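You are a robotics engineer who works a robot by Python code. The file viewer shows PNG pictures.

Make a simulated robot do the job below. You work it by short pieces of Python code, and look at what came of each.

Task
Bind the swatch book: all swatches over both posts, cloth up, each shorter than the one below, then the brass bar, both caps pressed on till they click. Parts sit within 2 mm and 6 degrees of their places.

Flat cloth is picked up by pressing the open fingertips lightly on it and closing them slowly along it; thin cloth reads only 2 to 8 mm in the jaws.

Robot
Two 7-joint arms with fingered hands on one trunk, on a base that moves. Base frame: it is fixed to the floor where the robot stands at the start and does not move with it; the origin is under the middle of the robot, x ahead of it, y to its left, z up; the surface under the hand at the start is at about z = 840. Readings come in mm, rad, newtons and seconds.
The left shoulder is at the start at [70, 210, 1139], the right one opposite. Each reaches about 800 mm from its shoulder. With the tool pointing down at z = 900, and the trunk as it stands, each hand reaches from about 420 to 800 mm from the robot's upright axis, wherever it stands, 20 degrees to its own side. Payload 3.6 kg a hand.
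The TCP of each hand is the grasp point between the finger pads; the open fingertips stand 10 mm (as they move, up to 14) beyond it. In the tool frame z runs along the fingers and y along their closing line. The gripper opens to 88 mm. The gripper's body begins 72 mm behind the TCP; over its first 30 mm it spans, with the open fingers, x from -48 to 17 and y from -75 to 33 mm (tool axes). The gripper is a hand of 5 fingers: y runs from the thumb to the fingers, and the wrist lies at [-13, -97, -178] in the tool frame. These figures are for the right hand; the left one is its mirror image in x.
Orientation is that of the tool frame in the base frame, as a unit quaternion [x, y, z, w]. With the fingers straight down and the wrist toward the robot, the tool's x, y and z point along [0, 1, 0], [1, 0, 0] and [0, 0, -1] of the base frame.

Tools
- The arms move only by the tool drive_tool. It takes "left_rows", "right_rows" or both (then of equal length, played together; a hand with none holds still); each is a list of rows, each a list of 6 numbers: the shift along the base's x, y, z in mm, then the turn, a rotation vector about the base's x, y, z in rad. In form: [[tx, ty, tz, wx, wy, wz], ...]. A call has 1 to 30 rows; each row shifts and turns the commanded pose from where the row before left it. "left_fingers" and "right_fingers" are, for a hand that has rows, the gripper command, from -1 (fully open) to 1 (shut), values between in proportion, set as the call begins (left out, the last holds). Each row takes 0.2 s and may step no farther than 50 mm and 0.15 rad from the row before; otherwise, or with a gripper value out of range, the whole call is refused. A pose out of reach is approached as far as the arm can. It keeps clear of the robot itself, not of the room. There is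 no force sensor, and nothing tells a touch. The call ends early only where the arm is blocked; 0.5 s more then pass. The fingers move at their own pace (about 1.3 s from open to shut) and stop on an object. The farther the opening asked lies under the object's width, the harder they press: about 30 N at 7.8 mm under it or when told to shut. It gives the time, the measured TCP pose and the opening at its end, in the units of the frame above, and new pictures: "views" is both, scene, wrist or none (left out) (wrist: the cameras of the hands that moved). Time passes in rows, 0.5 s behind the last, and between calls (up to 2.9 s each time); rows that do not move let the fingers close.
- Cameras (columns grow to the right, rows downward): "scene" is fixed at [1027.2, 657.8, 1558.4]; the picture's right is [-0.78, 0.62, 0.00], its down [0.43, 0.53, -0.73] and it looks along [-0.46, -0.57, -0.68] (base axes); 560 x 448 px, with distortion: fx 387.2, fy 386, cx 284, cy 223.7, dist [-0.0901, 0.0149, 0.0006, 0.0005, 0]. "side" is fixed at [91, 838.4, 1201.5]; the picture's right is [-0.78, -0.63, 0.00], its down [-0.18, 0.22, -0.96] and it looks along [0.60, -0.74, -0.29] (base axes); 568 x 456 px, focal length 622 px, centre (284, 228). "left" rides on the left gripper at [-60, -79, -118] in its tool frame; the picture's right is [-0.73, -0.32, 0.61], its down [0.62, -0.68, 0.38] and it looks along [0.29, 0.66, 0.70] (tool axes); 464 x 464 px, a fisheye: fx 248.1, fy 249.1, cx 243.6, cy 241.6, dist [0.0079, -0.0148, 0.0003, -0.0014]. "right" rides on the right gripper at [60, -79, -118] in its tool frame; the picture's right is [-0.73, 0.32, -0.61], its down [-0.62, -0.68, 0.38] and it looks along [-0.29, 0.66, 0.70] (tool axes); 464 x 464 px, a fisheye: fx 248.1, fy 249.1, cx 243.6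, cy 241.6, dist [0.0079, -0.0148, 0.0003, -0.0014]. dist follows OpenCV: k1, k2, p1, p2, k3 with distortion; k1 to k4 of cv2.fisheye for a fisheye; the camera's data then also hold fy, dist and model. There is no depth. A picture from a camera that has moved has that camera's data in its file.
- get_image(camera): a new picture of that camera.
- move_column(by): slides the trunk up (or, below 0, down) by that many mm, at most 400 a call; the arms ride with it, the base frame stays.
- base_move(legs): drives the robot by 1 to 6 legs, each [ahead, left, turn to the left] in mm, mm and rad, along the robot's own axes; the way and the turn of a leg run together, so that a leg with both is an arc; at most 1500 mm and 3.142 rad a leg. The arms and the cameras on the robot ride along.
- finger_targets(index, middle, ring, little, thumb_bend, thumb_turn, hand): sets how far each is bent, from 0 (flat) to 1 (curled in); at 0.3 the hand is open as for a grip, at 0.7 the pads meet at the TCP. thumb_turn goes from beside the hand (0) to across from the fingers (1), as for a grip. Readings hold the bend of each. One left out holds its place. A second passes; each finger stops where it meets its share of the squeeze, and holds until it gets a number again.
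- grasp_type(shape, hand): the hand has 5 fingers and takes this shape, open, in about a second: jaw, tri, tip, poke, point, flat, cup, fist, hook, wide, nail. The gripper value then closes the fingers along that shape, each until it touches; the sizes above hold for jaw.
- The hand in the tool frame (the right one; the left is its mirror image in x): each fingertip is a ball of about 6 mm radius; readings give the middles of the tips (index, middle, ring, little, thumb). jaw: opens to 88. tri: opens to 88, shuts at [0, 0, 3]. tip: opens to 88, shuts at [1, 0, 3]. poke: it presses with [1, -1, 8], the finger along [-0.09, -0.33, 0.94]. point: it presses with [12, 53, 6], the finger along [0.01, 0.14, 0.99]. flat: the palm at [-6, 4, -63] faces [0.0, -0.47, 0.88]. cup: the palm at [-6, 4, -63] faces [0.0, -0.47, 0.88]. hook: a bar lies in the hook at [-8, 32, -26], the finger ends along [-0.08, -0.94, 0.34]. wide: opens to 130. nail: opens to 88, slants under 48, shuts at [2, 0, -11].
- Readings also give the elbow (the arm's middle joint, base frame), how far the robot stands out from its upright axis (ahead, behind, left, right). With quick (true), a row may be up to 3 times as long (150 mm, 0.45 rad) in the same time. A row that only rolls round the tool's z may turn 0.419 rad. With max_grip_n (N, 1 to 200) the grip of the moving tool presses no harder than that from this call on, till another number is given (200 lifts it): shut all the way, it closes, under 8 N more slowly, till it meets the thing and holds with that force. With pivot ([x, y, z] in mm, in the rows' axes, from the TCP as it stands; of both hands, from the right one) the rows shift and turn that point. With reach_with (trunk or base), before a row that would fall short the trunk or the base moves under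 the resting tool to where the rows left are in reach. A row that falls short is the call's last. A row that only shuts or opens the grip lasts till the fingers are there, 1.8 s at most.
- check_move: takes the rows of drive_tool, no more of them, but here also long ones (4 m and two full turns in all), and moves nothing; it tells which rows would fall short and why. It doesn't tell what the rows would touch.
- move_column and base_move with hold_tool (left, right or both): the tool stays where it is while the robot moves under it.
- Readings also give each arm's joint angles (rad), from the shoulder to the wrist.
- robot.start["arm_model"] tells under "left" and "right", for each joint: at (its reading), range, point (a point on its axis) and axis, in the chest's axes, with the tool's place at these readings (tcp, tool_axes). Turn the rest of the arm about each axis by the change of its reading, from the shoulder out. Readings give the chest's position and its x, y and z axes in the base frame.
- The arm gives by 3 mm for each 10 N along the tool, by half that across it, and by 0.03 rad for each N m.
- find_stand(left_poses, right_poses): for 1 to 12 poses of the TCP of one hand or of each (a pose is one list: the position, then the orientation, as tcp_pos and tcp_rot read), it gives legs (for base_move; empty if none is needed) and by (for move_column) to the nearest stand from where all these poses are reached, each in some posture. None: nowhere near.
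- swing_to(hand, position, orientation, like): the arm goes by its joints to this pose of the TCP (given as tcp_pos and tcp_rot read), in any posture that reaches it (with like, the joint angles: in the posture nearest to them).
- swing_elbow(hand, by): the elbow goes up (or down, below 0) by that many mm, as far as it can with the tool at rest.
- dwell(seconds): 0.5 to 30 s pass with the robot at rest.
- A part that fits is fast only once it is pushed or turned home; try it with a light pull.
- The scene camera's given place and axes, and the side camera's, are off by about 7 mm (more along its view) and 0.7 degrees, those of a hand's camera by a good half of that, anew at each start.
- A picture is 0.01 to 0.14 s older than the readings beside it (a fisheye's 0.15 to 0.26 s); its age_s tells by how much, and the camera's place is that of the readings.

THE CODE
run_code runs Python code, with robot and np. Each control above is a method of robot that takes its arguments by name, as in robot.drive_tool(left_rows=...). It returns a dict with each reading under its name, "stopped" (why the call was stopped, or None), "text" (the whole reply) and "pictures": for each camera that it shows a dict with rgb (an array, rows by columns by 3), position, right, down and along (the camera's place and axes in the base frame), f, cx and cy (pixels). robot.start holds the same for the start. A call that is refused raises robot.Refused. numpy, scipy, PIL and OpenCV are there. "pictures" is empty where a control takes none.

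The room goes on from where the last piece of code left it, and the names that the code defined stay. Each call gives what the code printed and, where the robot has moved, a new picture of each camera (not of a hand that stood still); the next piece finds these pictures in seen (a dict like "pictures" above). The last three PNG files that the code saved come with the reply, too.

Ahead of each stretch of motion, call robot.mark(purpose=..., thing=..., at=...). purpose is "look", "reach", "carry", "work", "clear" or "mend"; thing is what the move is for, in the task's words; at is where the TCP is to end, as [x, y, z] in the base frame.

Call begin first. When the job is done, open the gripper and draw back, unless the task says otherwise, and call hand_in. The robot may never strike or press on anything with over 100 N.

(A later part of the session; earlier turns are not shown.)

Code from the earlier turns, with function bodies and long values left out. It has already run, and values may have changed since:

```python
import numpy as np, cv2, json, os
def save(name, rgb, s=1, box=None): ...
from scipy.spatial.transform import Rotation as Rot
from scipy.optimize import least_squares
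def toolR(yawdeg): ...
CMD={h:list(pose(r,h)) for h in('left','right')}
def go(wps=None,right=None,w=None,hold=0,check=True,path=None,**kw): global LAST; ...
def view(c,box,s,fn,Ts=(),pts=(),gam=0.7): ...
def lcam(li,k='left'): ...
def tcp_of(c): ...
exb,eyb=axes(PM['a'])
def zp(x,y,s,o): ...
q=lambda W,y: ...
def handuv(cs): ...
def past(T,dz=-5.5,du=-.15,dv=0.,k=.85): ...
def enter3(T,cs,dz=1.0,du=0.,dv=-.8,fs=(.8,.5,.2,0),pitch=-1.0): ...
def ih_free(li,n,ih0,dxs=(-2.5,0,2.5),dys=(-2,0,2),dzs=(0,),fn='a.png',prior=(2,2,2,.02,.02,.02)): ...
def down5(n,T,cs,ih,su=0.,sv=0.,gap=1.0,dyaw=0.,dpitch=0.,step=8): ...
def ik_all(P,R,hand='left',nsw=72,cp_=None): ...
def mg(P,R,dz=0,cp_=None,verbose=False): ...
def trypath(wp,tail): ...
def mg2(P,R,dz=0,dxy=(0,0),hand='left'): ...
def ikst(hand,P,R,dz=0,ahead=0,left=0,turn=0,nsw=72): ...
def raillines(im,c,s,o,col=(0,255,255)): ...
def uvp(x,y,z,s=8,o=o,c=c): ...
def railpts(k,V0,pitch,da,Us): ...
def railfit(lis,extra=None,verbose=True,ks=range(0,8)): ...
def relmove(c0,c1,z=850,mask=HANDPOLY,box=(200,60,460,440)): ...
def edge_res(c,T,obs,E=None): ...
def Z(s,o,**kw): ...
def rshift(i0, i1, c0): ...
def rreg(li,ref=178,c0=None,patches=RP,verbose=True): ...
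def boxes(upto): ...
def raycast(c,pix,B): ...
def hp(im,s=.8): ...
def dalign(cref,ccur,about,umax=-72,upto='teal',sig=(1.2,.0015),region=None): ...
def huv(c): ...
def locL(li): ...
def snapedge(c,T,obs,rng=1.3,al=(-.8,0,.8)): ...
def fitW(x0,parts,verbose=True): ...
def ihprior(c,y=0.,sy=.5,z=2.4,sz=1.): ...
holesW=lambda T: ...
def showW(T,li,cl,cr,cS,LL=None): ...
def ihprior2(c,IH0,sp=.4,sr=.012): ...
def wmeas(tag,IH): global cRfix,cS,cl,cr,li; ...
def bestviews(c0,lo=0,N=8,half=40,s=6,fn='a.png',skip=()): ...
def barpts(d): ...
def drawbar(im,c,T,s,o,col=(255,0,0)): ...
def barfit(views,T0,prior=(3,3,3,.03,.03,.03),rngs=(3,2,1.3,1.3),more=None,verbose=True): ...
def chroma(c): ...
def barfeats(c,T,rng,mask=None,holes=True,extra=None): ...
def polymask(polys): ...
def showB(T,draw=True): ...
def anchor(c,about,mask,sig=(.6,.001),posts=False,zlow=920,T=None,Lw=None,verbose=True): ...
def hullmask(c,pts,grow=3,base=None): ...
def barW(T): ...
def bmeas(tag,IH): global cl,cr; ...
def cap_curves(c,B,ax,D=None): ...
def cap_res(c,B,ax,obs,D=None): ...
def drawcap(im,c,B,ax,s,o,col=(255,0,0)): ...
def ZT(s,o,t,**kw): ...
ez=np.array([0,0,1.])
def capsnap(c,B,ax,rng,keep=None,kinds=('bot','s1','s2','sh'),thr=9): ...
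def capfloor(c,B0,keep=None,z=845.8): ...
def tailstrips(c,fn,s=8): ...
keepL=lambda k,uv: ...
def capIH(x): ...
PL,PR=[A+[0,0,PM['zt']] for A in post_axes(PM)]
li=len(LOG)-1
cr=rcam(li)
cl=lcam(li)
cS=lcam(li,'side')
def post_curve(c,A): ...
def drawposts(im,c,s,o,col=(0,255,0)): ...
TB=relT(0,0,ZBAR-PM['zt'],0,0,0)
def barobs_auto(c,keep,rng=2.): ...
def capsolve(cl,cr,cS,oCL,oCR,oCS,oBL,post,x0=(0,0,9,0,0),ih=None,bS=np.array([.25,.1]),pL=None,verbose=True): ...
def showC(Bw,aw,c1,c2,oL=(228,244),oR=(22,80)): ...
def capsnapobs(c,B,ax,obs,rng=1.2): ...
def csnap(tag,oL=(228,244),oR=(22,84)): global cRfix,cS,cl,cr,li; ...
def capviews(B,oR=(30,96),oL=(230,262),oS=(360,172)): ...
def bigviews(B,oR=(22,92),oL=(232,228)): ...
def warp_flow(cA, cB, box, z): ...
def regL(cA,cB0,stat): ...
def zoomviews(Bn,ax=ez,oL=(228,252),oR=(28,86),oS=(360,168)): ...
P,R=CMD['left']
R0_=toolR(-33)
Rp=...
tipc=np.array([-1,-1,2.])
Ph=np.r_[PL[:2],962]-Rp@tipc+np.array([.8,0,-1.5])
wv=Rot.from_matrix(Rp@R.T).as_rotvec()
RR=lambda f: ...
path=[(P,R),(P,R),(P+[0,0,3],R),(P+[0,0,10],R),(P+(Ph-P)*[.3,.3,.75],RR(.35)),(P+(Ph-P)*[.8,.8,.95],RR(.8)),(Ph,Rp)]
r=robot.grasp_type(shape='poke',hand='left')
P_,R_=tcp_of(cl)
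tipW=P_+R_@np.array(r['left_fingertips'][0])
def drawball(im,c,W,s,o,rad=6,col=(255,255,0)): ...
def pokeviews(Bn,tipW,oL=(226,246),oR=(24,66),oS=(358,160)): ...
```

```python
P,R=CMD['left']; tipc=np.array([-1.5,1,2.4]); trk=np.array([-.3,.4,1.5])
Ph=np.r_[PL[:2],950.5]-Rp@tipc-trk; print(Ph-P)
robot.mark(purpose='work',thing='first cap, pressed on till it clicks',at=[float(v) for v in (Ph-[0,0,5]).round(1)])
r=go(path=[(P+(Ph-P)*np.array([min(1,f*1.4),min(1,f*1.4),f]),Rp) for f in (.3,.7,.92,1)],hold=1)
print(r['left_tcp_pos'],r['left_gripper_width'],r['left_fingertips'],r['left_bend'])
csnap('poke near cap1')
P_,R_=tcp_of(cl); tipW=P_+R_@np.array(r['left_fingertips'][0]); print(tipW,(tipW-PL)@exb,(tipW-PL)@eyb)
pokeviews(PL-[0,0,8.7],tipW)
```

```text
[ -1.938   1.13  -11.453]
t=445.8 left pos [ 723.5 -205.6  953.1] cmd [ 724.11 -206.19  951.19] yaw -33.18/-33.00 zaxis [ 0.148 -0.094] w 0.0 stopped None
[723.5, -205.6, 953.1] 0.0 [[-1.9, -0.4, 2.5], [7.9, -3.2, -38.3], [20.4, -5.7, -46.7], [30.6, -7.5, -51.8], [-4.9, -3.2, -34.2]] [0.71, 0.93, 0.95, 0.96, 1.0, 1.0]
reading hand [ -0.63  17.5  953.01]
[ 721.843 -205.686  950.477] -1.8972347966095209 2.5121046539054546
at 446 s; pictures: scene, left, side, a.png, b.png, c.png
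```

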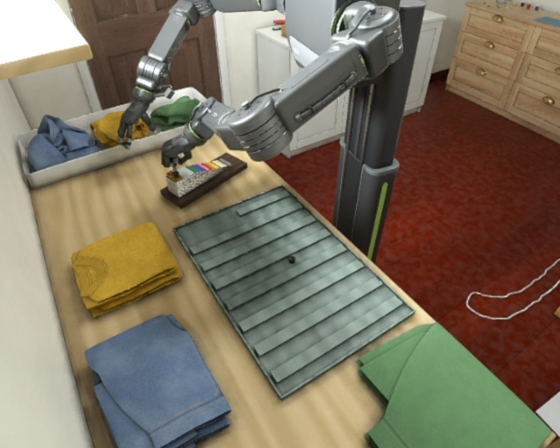

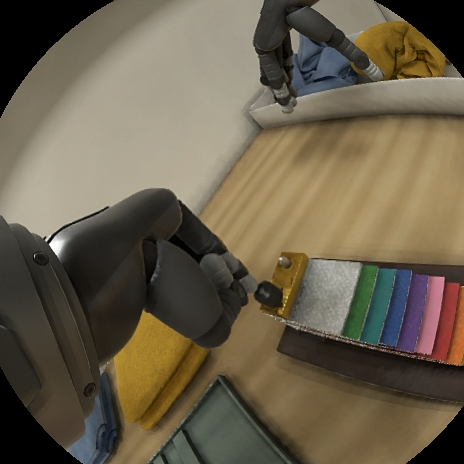

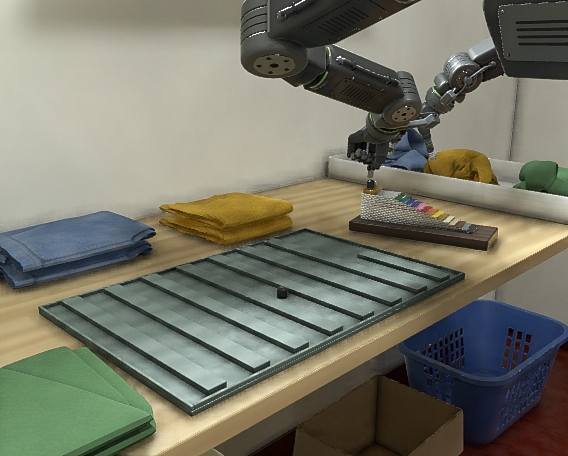

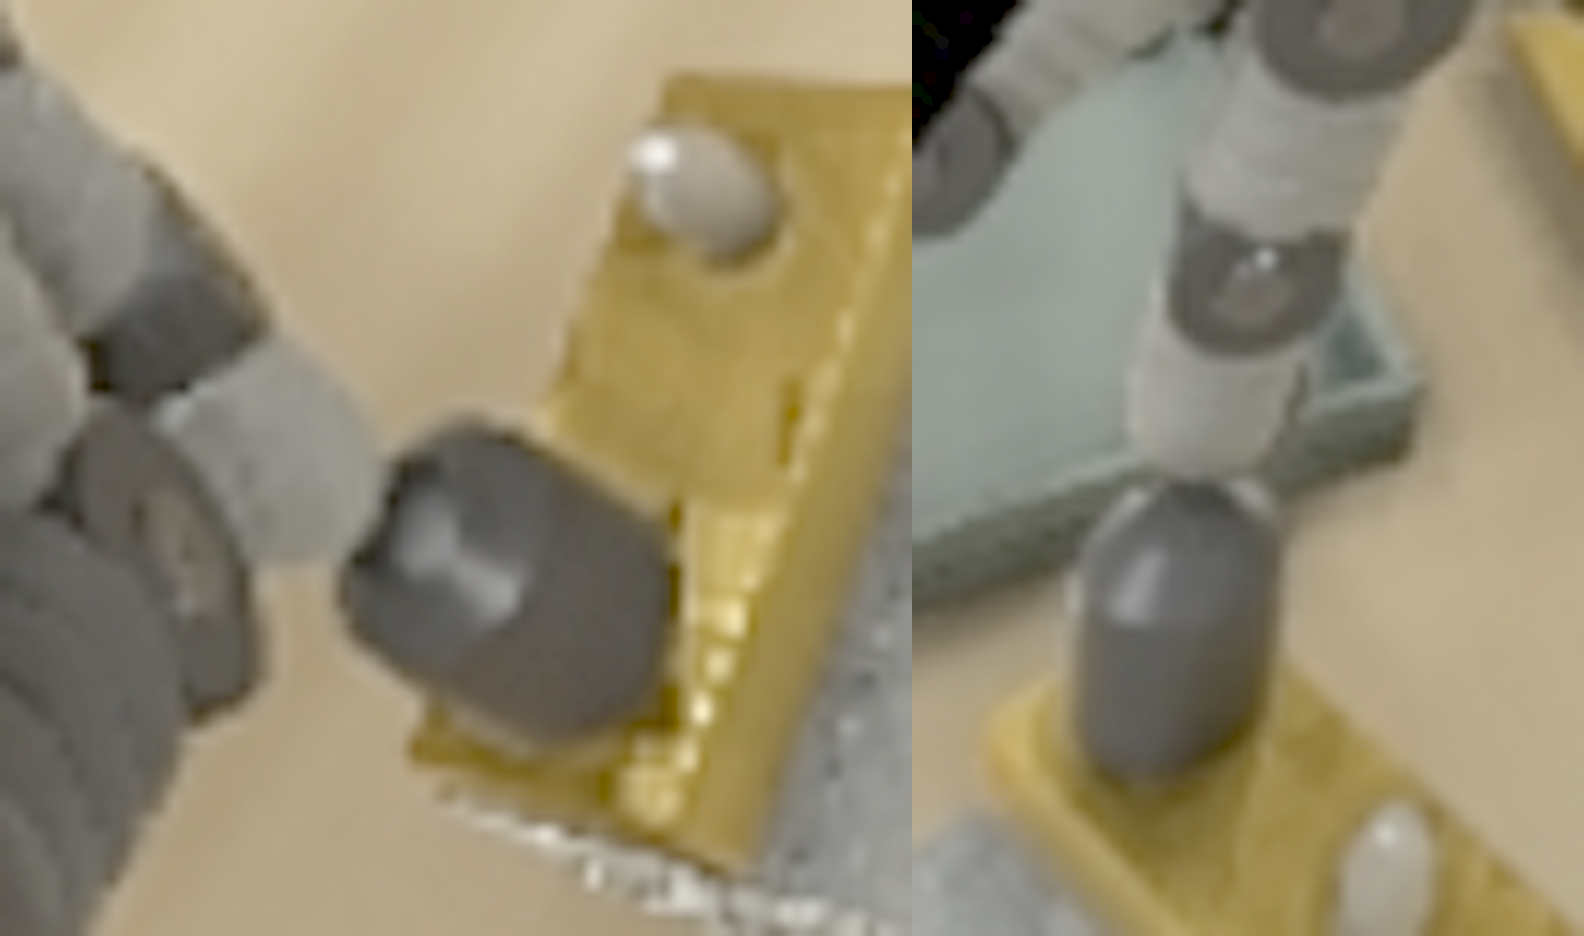

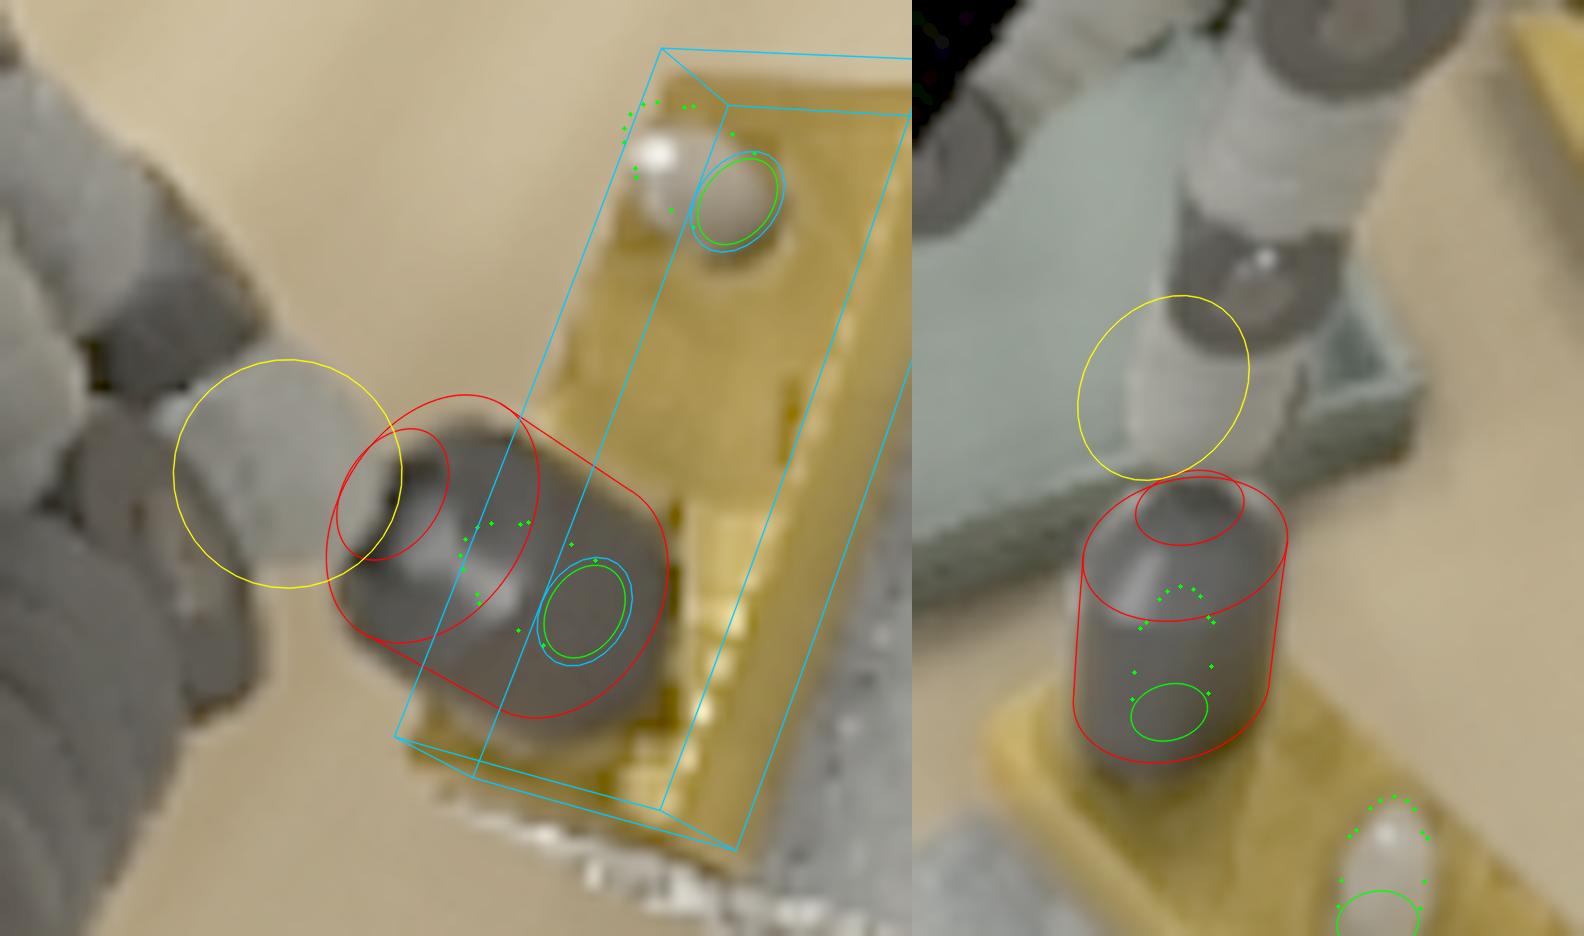

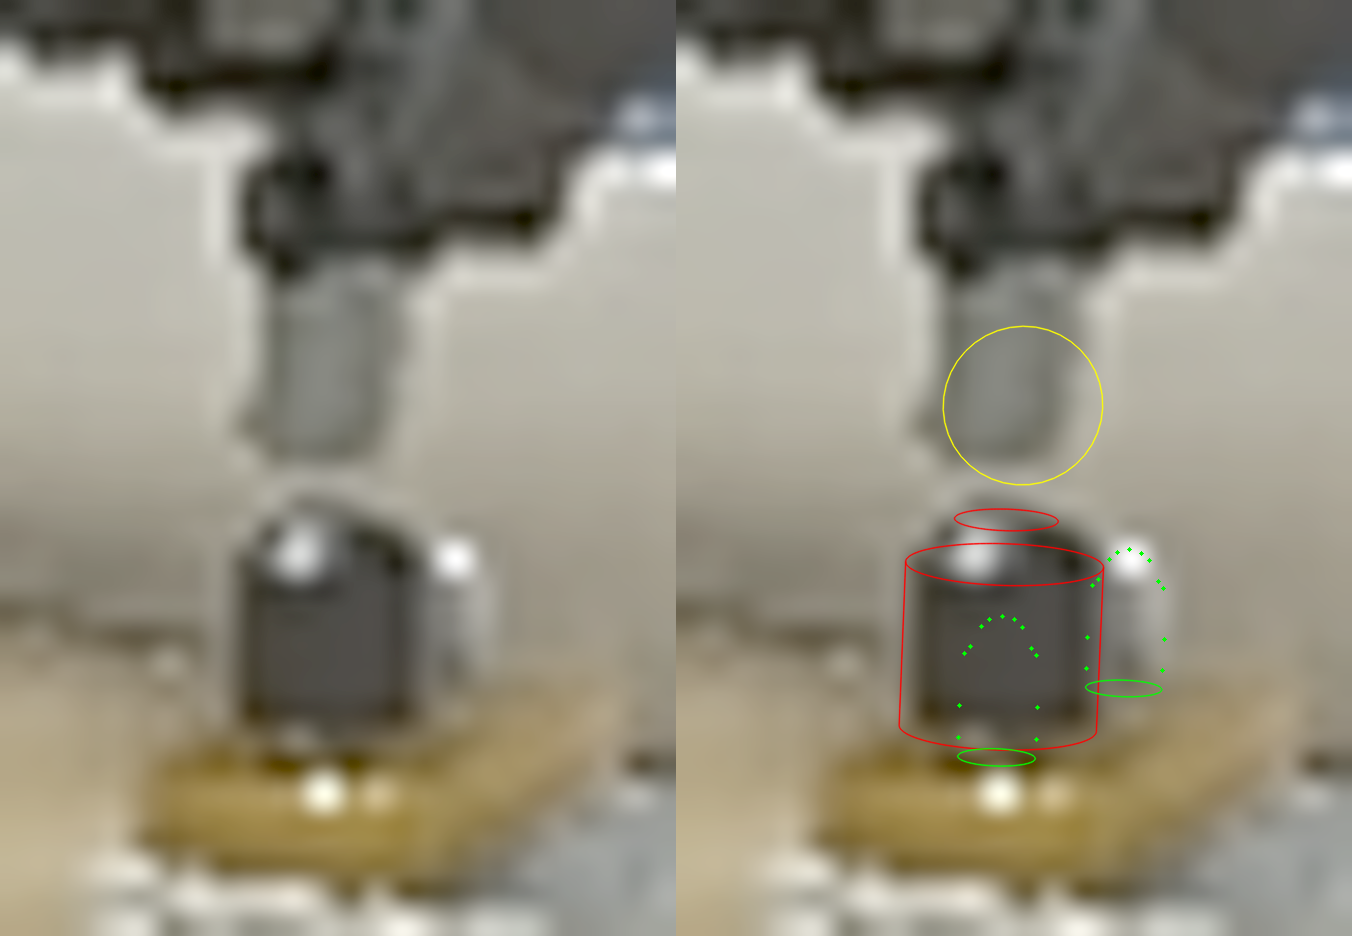

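```python
obs=[(cl,zp(280-12,462-26,12,(226,246))),(cr,zp(1210-912+2,392-8,12,(24,66))),(cS,zp(1000-676,395,26,(358-.25,160-.1)))]
s=least_squares(lambda W:np.concatenate([(c.proj(W[None])[0]-p)/sg for (c,p),sg in zip(obs,(1,.6,.3))]),tipW); W=s.x
print(W,(W-PL)@exb,(W-PL)@eyb,s.fun.round(2))
```

```text
[ 724.852 -207.148  950.53 ] 0.7939973959862217 0.5245393892487435 [-0.12 -0.34 -0.26 -0.   -0.17  0.15]
at 446 s; pictures: none, as the robot has not moved
```

```python
P,R=CMD['left']; Pq=P-.3*exb-.6*eyb
r=go(path=[(Pq-[0,0,d],R) for d in (2,4.5,7.5,10.5,13,15)],hold=1)
print(r['left_tcp_pos'],r['left_tcp_rot'],r['left_fingertips'],r['left_bend'])
csnap('poke press1')
P_,R_=tcp_of(cl); tipW=P_+R_@np.array(r['left_fingertips'][0]); print(tipW,(tipW-PL)@exb,(tipW-PL)@eyb,'short',P_[2]-CMD['left'][0][2])
pokeviews(PL-[0,0,9.7],tipW)
```

```text
t=447.2 left pos [ 725.  -207.8  945.4] cmd [ 723.92 -206.83  936.19] yaw -33.16/-33.00 zaxis [ 0.155 -0.102] w 0.0 stopped None
[725.0, -207.8, 945.4] [0.876, 0.474, 0.044, 0.082] [[-2.4, 1.5, 3.4], [7.9, -3.2, -38.3], [20.4, -5.7, -46.7], [30.6, -7.5, -51.8], [-4.9, -3.2, -34.2]] [0.71, 0.93, 0.95, 0.96, 1.0, 1.0]
reading hand [ -0.16  13.91 946.66]
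[ 724.404 -210.681  943.594] -0.2922029504550401 -2.867466854164693 short 10.468536038622005
at 447 s; pictures: scene, left, side, a.png, b.png, c.png
```

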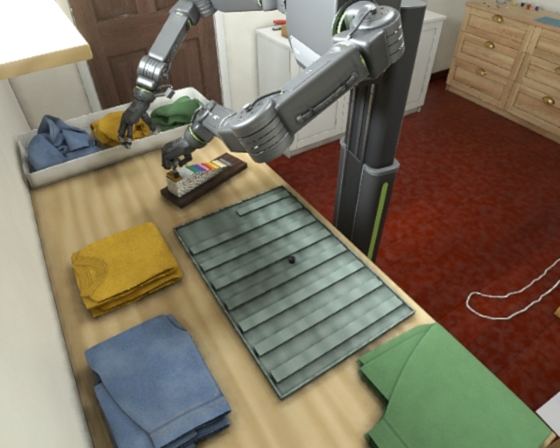

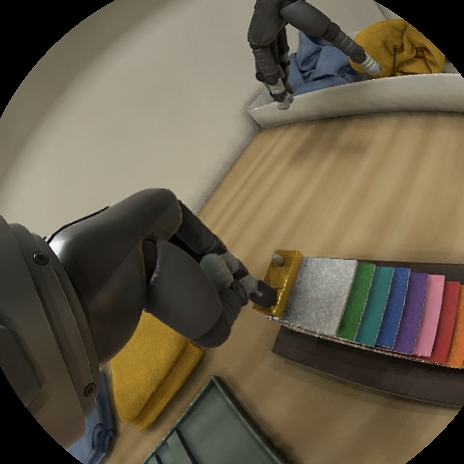

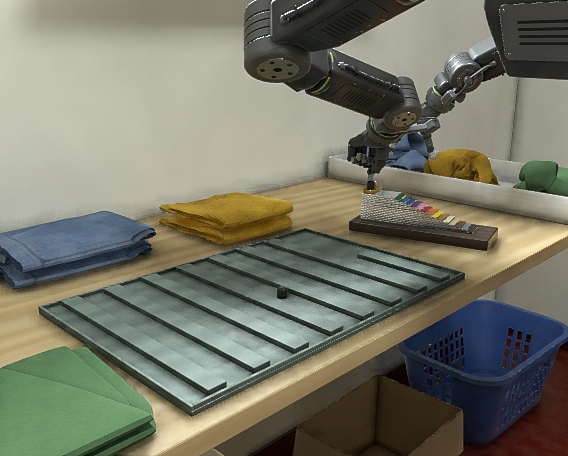

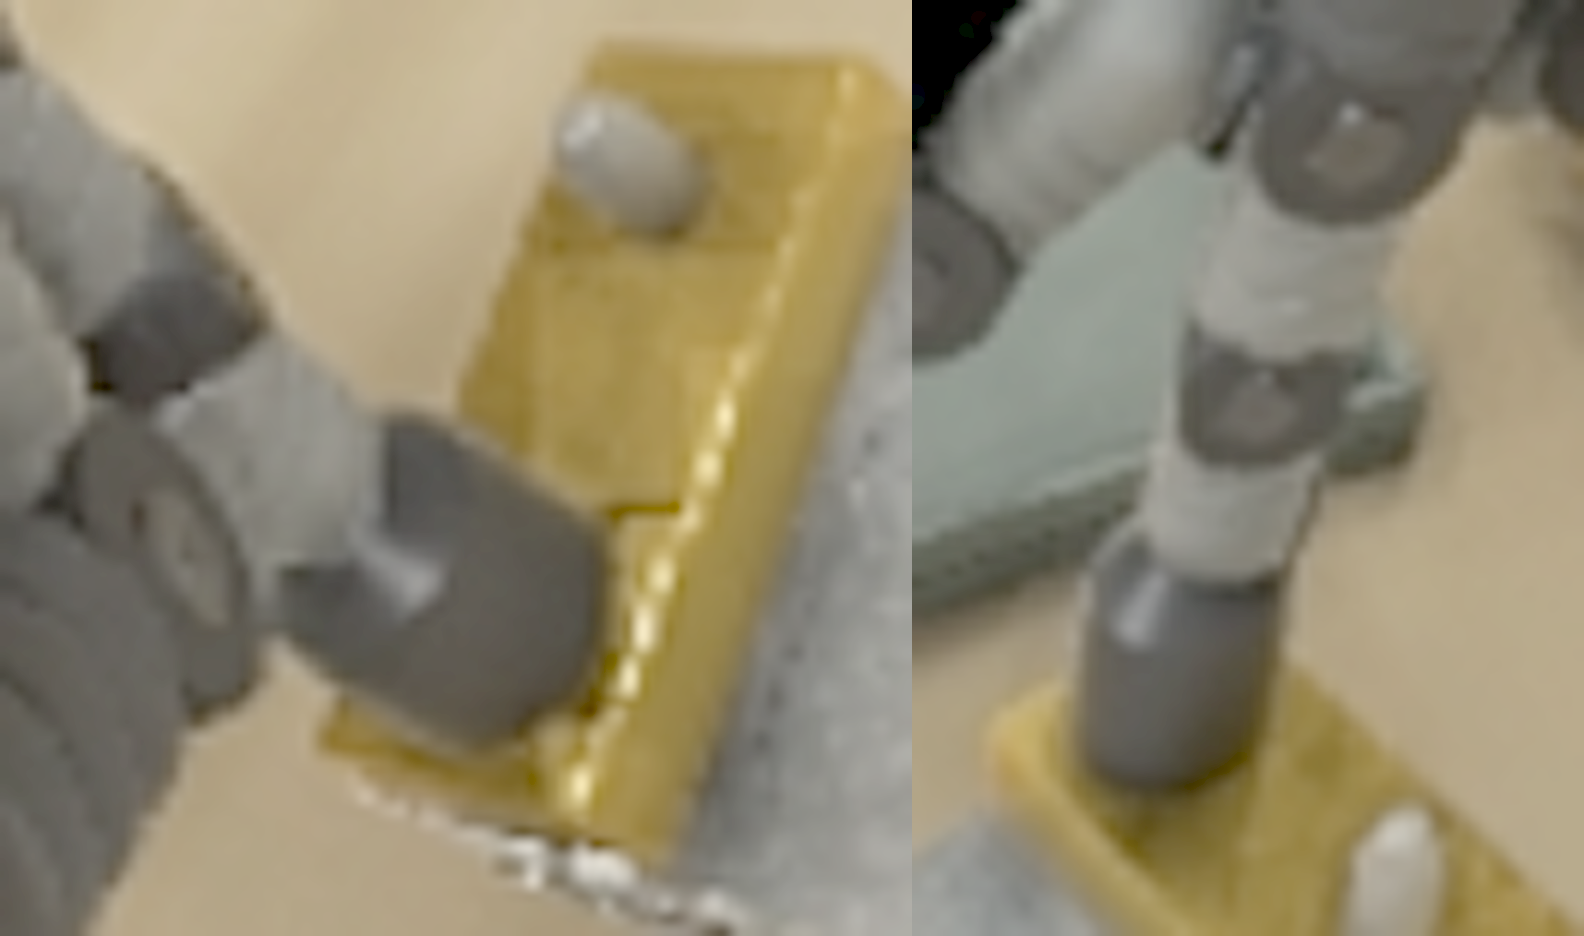

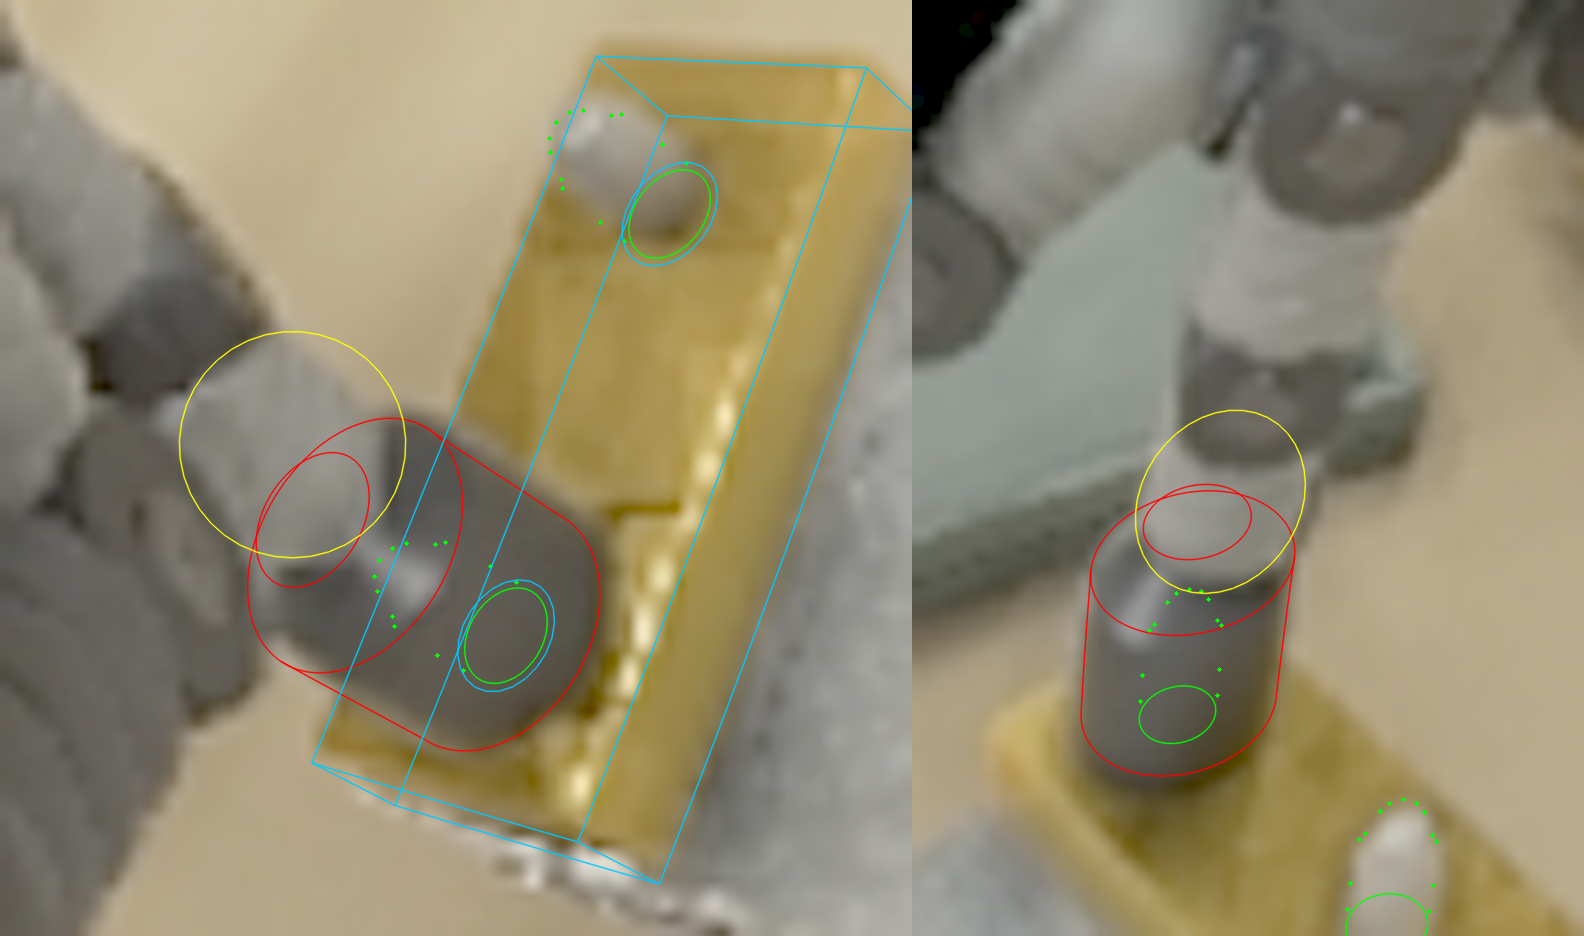

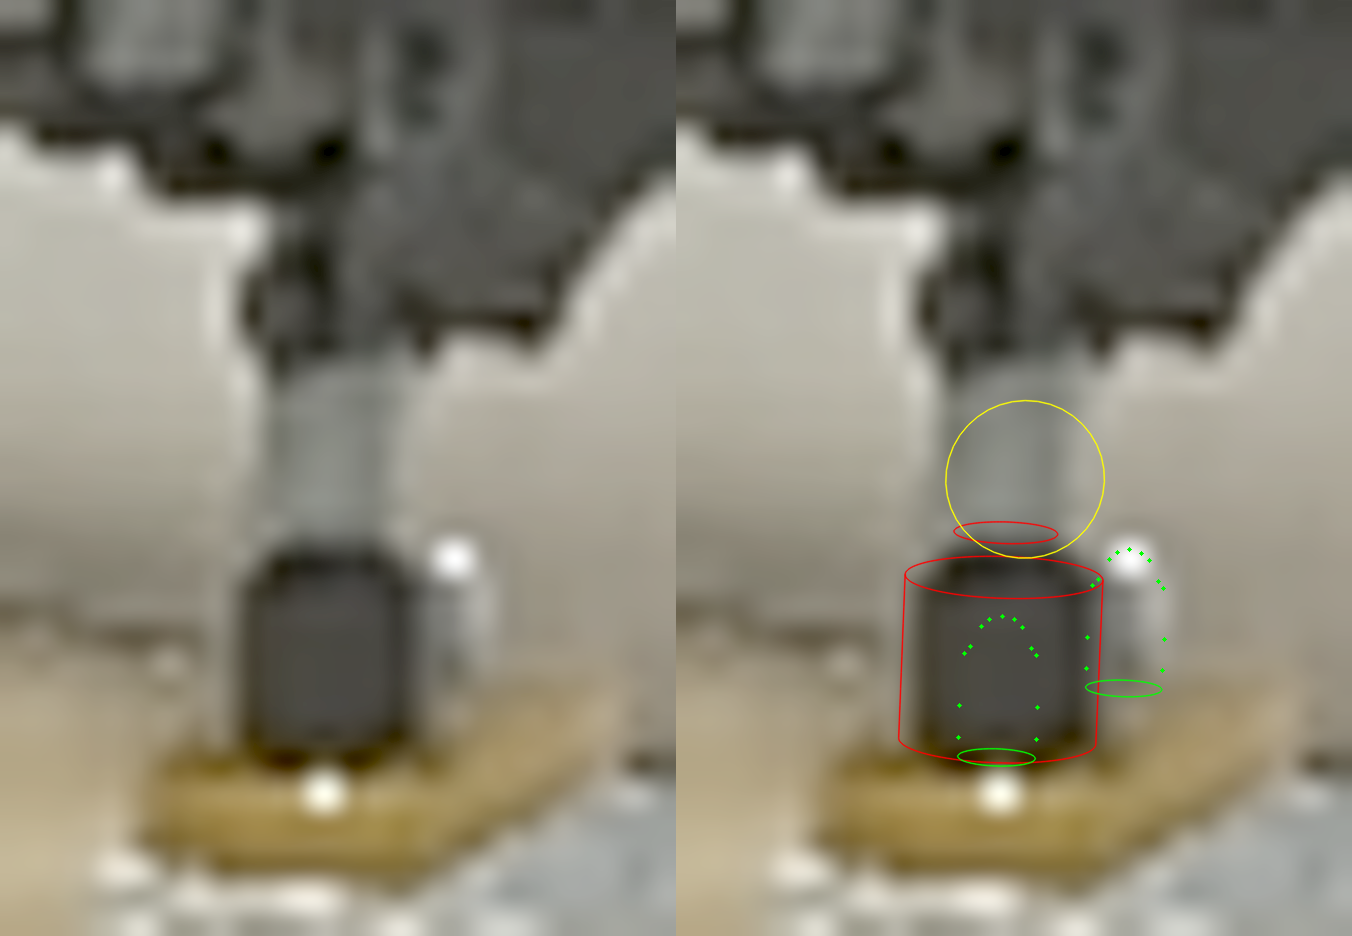

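```python
P,R=CMD['left']
Rt=toolR(-33); Pt=np.r_[PL[:2],958.]-Rt@np.array([-.4,1.0,0])-np.array([-.5,.3,0]); print(Pt)
robot.mark(purpose='reach',thing='first cap, to check it with a light pull',at=[float(v) for v in np.r_[Pt[:2],935].round(1)])
wv=Rot.from_matrix(Rt@R.T).as_rotvec(); RR=lambda f:Rot.from_rotvec(wv*f).as_matrix()@R
r=go(path=[(P+[0,0,5],R),(P+[0,0,12],R),(P+(Pt-P)*[.4,.4,.8],RR(.35)),(P+(Pt-P)*[.8,.8,.95],RR(.75)),(Pt,Rt)],hold=1)
print(r['left_tcp_pos'],r['left_fingertips'])
csnap('poke off cap1')
P_,R_=tcp_of(cl); tipW=P_+R_@np.array(r['left_fingertips'][0])
pokeviews(PL-[0,0,10.8],tipW)
def capcmp(idx,box=(360,174,382,196),boxR=(26,98,70,146)):
    a=np.concatenate([view(lcam(i,'side'),box,22,None,gam=.7) for i in idx],1); b=np.concatenate([view(lcam(i,'right'),boxR,11,None,gam=.6) for i in idx],1); save('a.png',np.concatenate([a,b],0))
capcmp([li-2,li-1,li])
```

```text
[ 724.047 -207.228  958.   ]
t=448.8 left pos [ 724.1 -207.   959.7] cmd [ 724.05 -207.23  958.  ] yaw -33.03/-33.00 zaxis [ 0.001 -0.006] w 0.0 stopped None
[724.1, -207.0, 959.7] [[-1.0, 0.1, 2.0], [7.9, -3.2, -38.3], [20.4, -5.7, -46.7], [30.6, -7.5, -51.8], [-4.9, -3.2, -34.2]]
reading hand [ -0.82  13.74 960.04]
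at 449 s; pictures: scene, left, side, b.png, c.png, a.png
```

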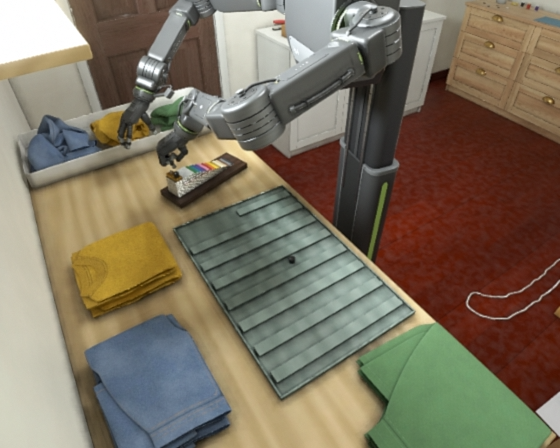

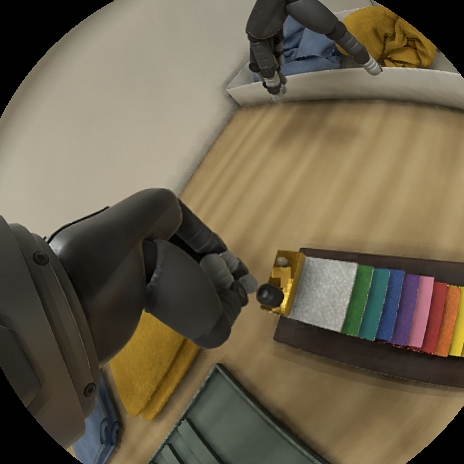

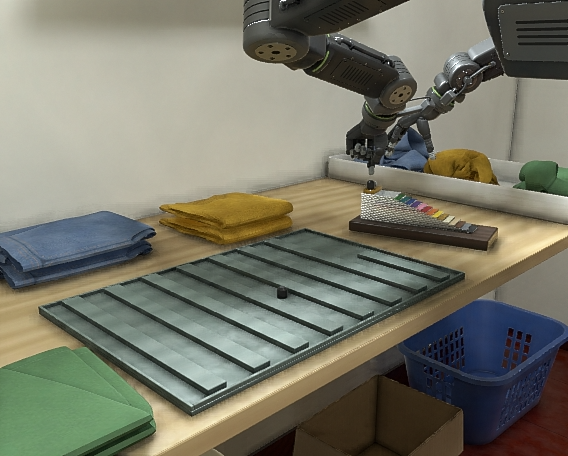

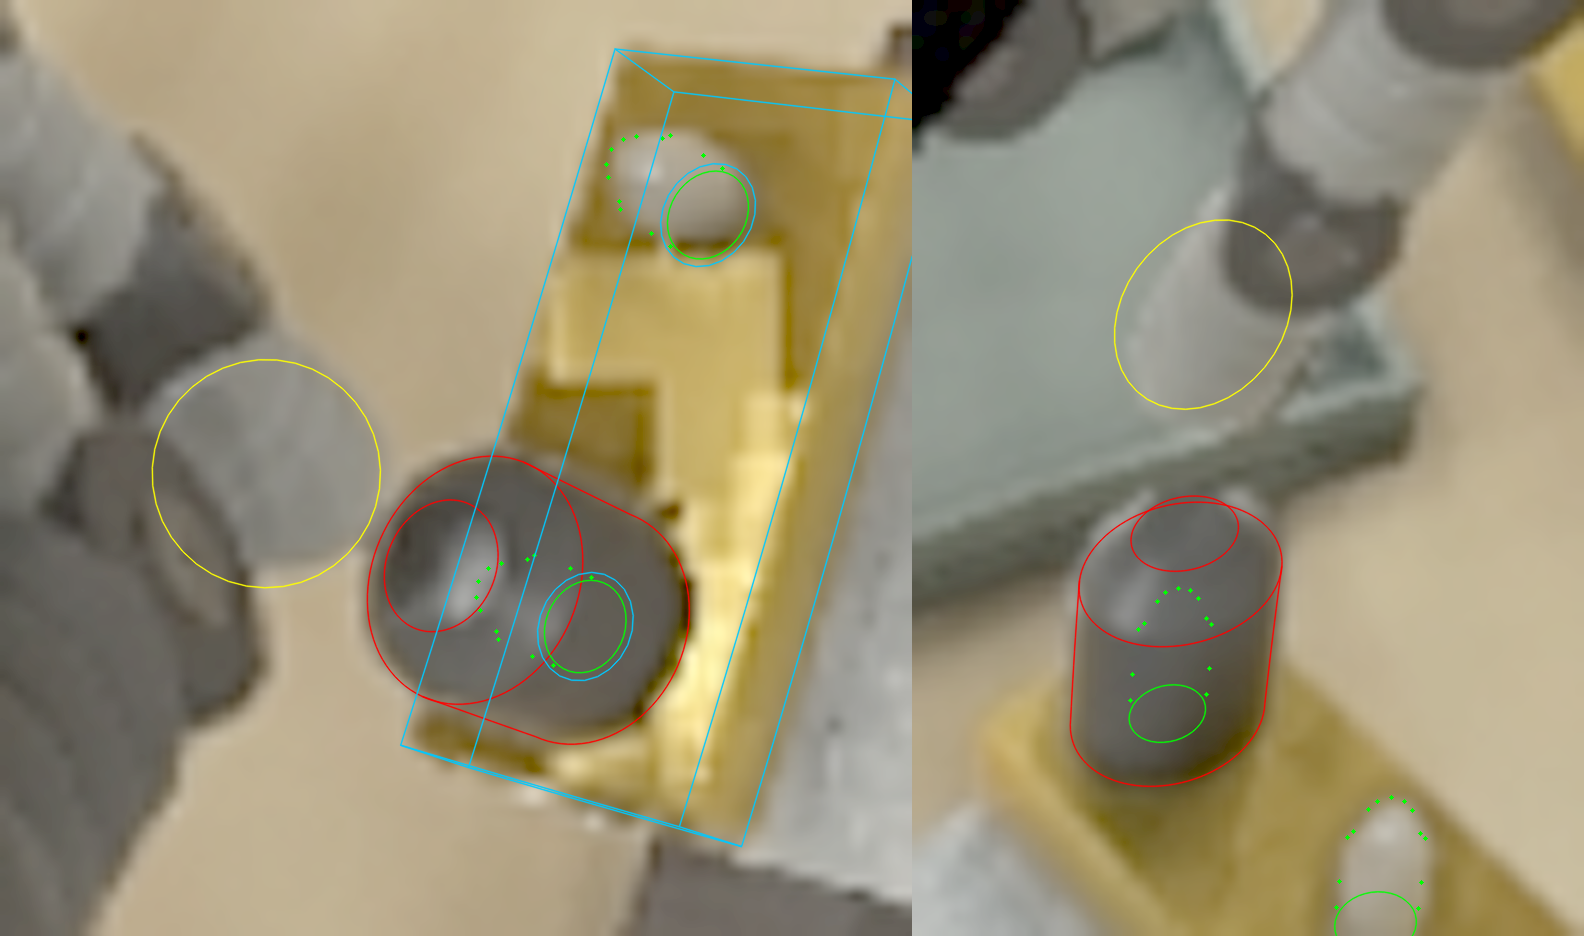

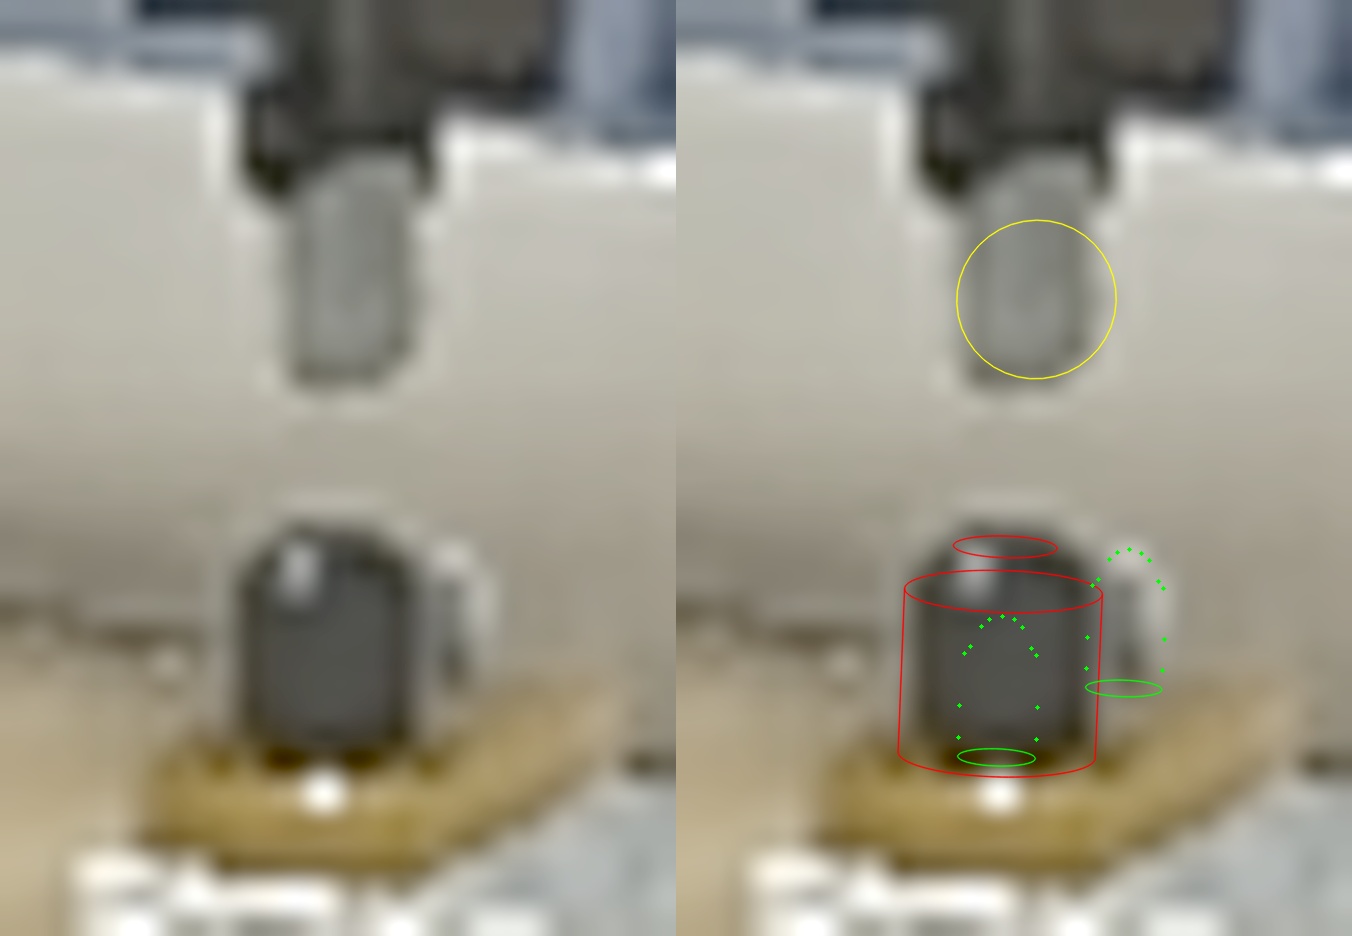

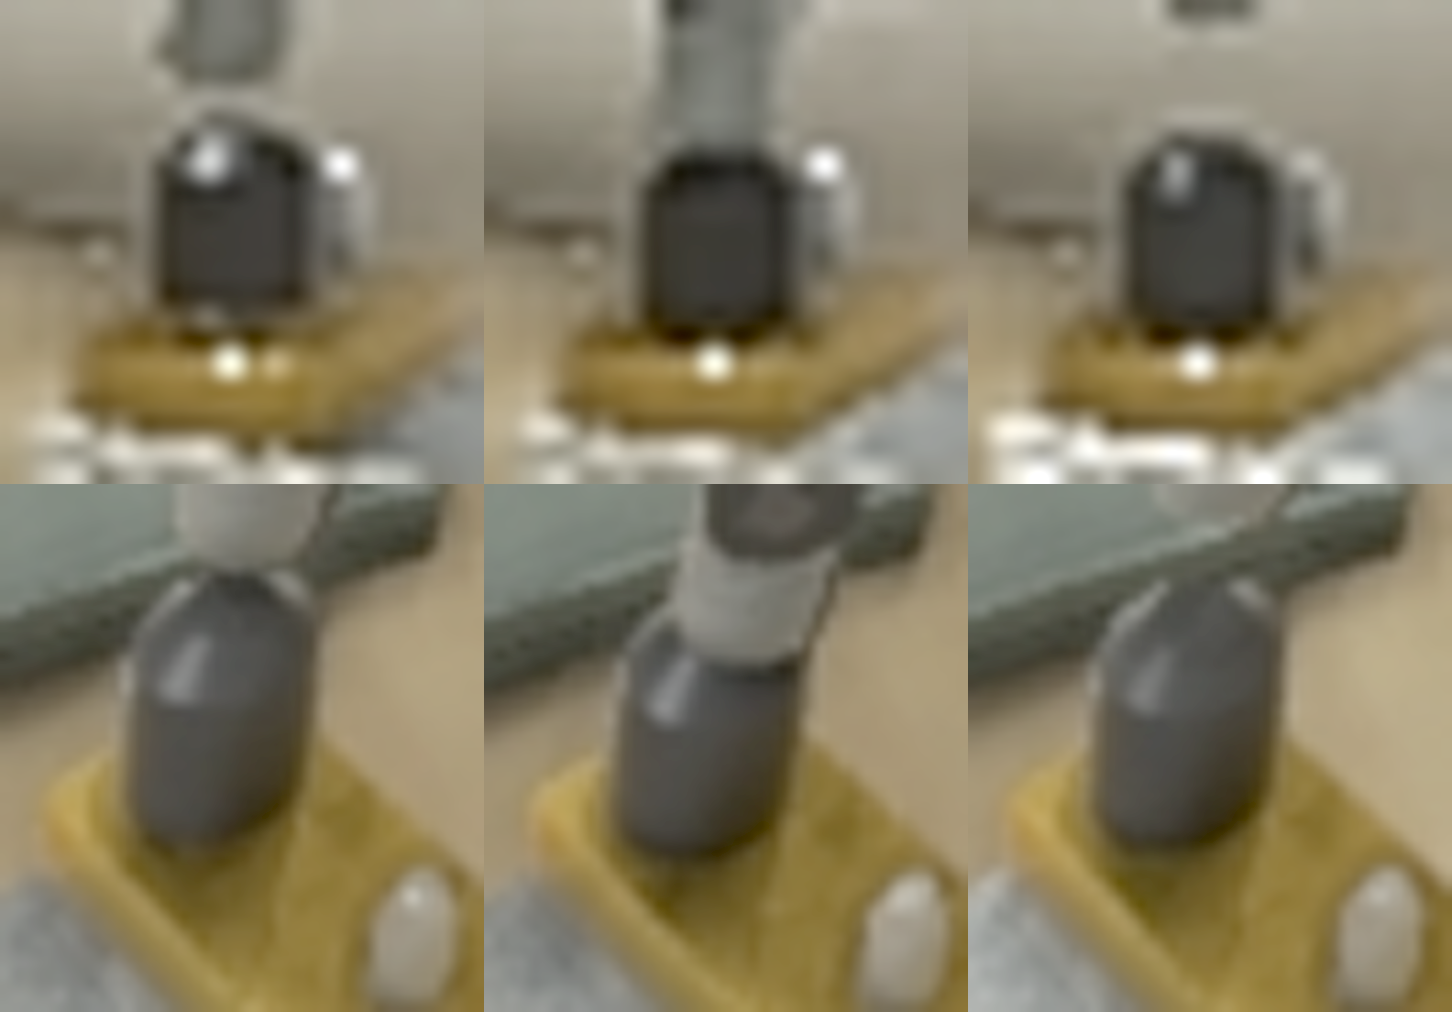

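```python
r=robot.grasp_type(shape='tri',hand='left')
P,R=CMD['left']; Pg=np.r_[P[:2]+(.3*exb-.2*eyb)[:2],935.]
r=go(path=[(P+(Pg-P)*f,R) for f in (.05,.15,.27,.4,.55,.72,.88,.97,1)],w=23,hold=0,max_grip_n=3)
print(r['left_tcp_pos'],r['left_gripper_width'],r['left_fingertips'])
csnap('around cap1'); zoomviews(PL-[0,0,10.1],oR=(28,94))
```

```text
t=451.7 left pos [ 724.2 -206.9  936.6] cmd [ 724.38 -207.37  935.  ] yaw -33.13/-33.00 zaxis [ 0.002 -0.004] w 23.9 stopped None
[724.2, -206.9, 936.6] 23.9 [[-6.6, 16.9, 3.5], [7.2, 16.9, 4.4], [21.2, -5.5, -47.5], [30.6, -7.5, -51.8], [0.0, -18.1, 1.5]]
reading hand [ -0.38  15.29 938.13]
at 452 s; pictures: scene, left, side, a.png, b.png, c.png
```

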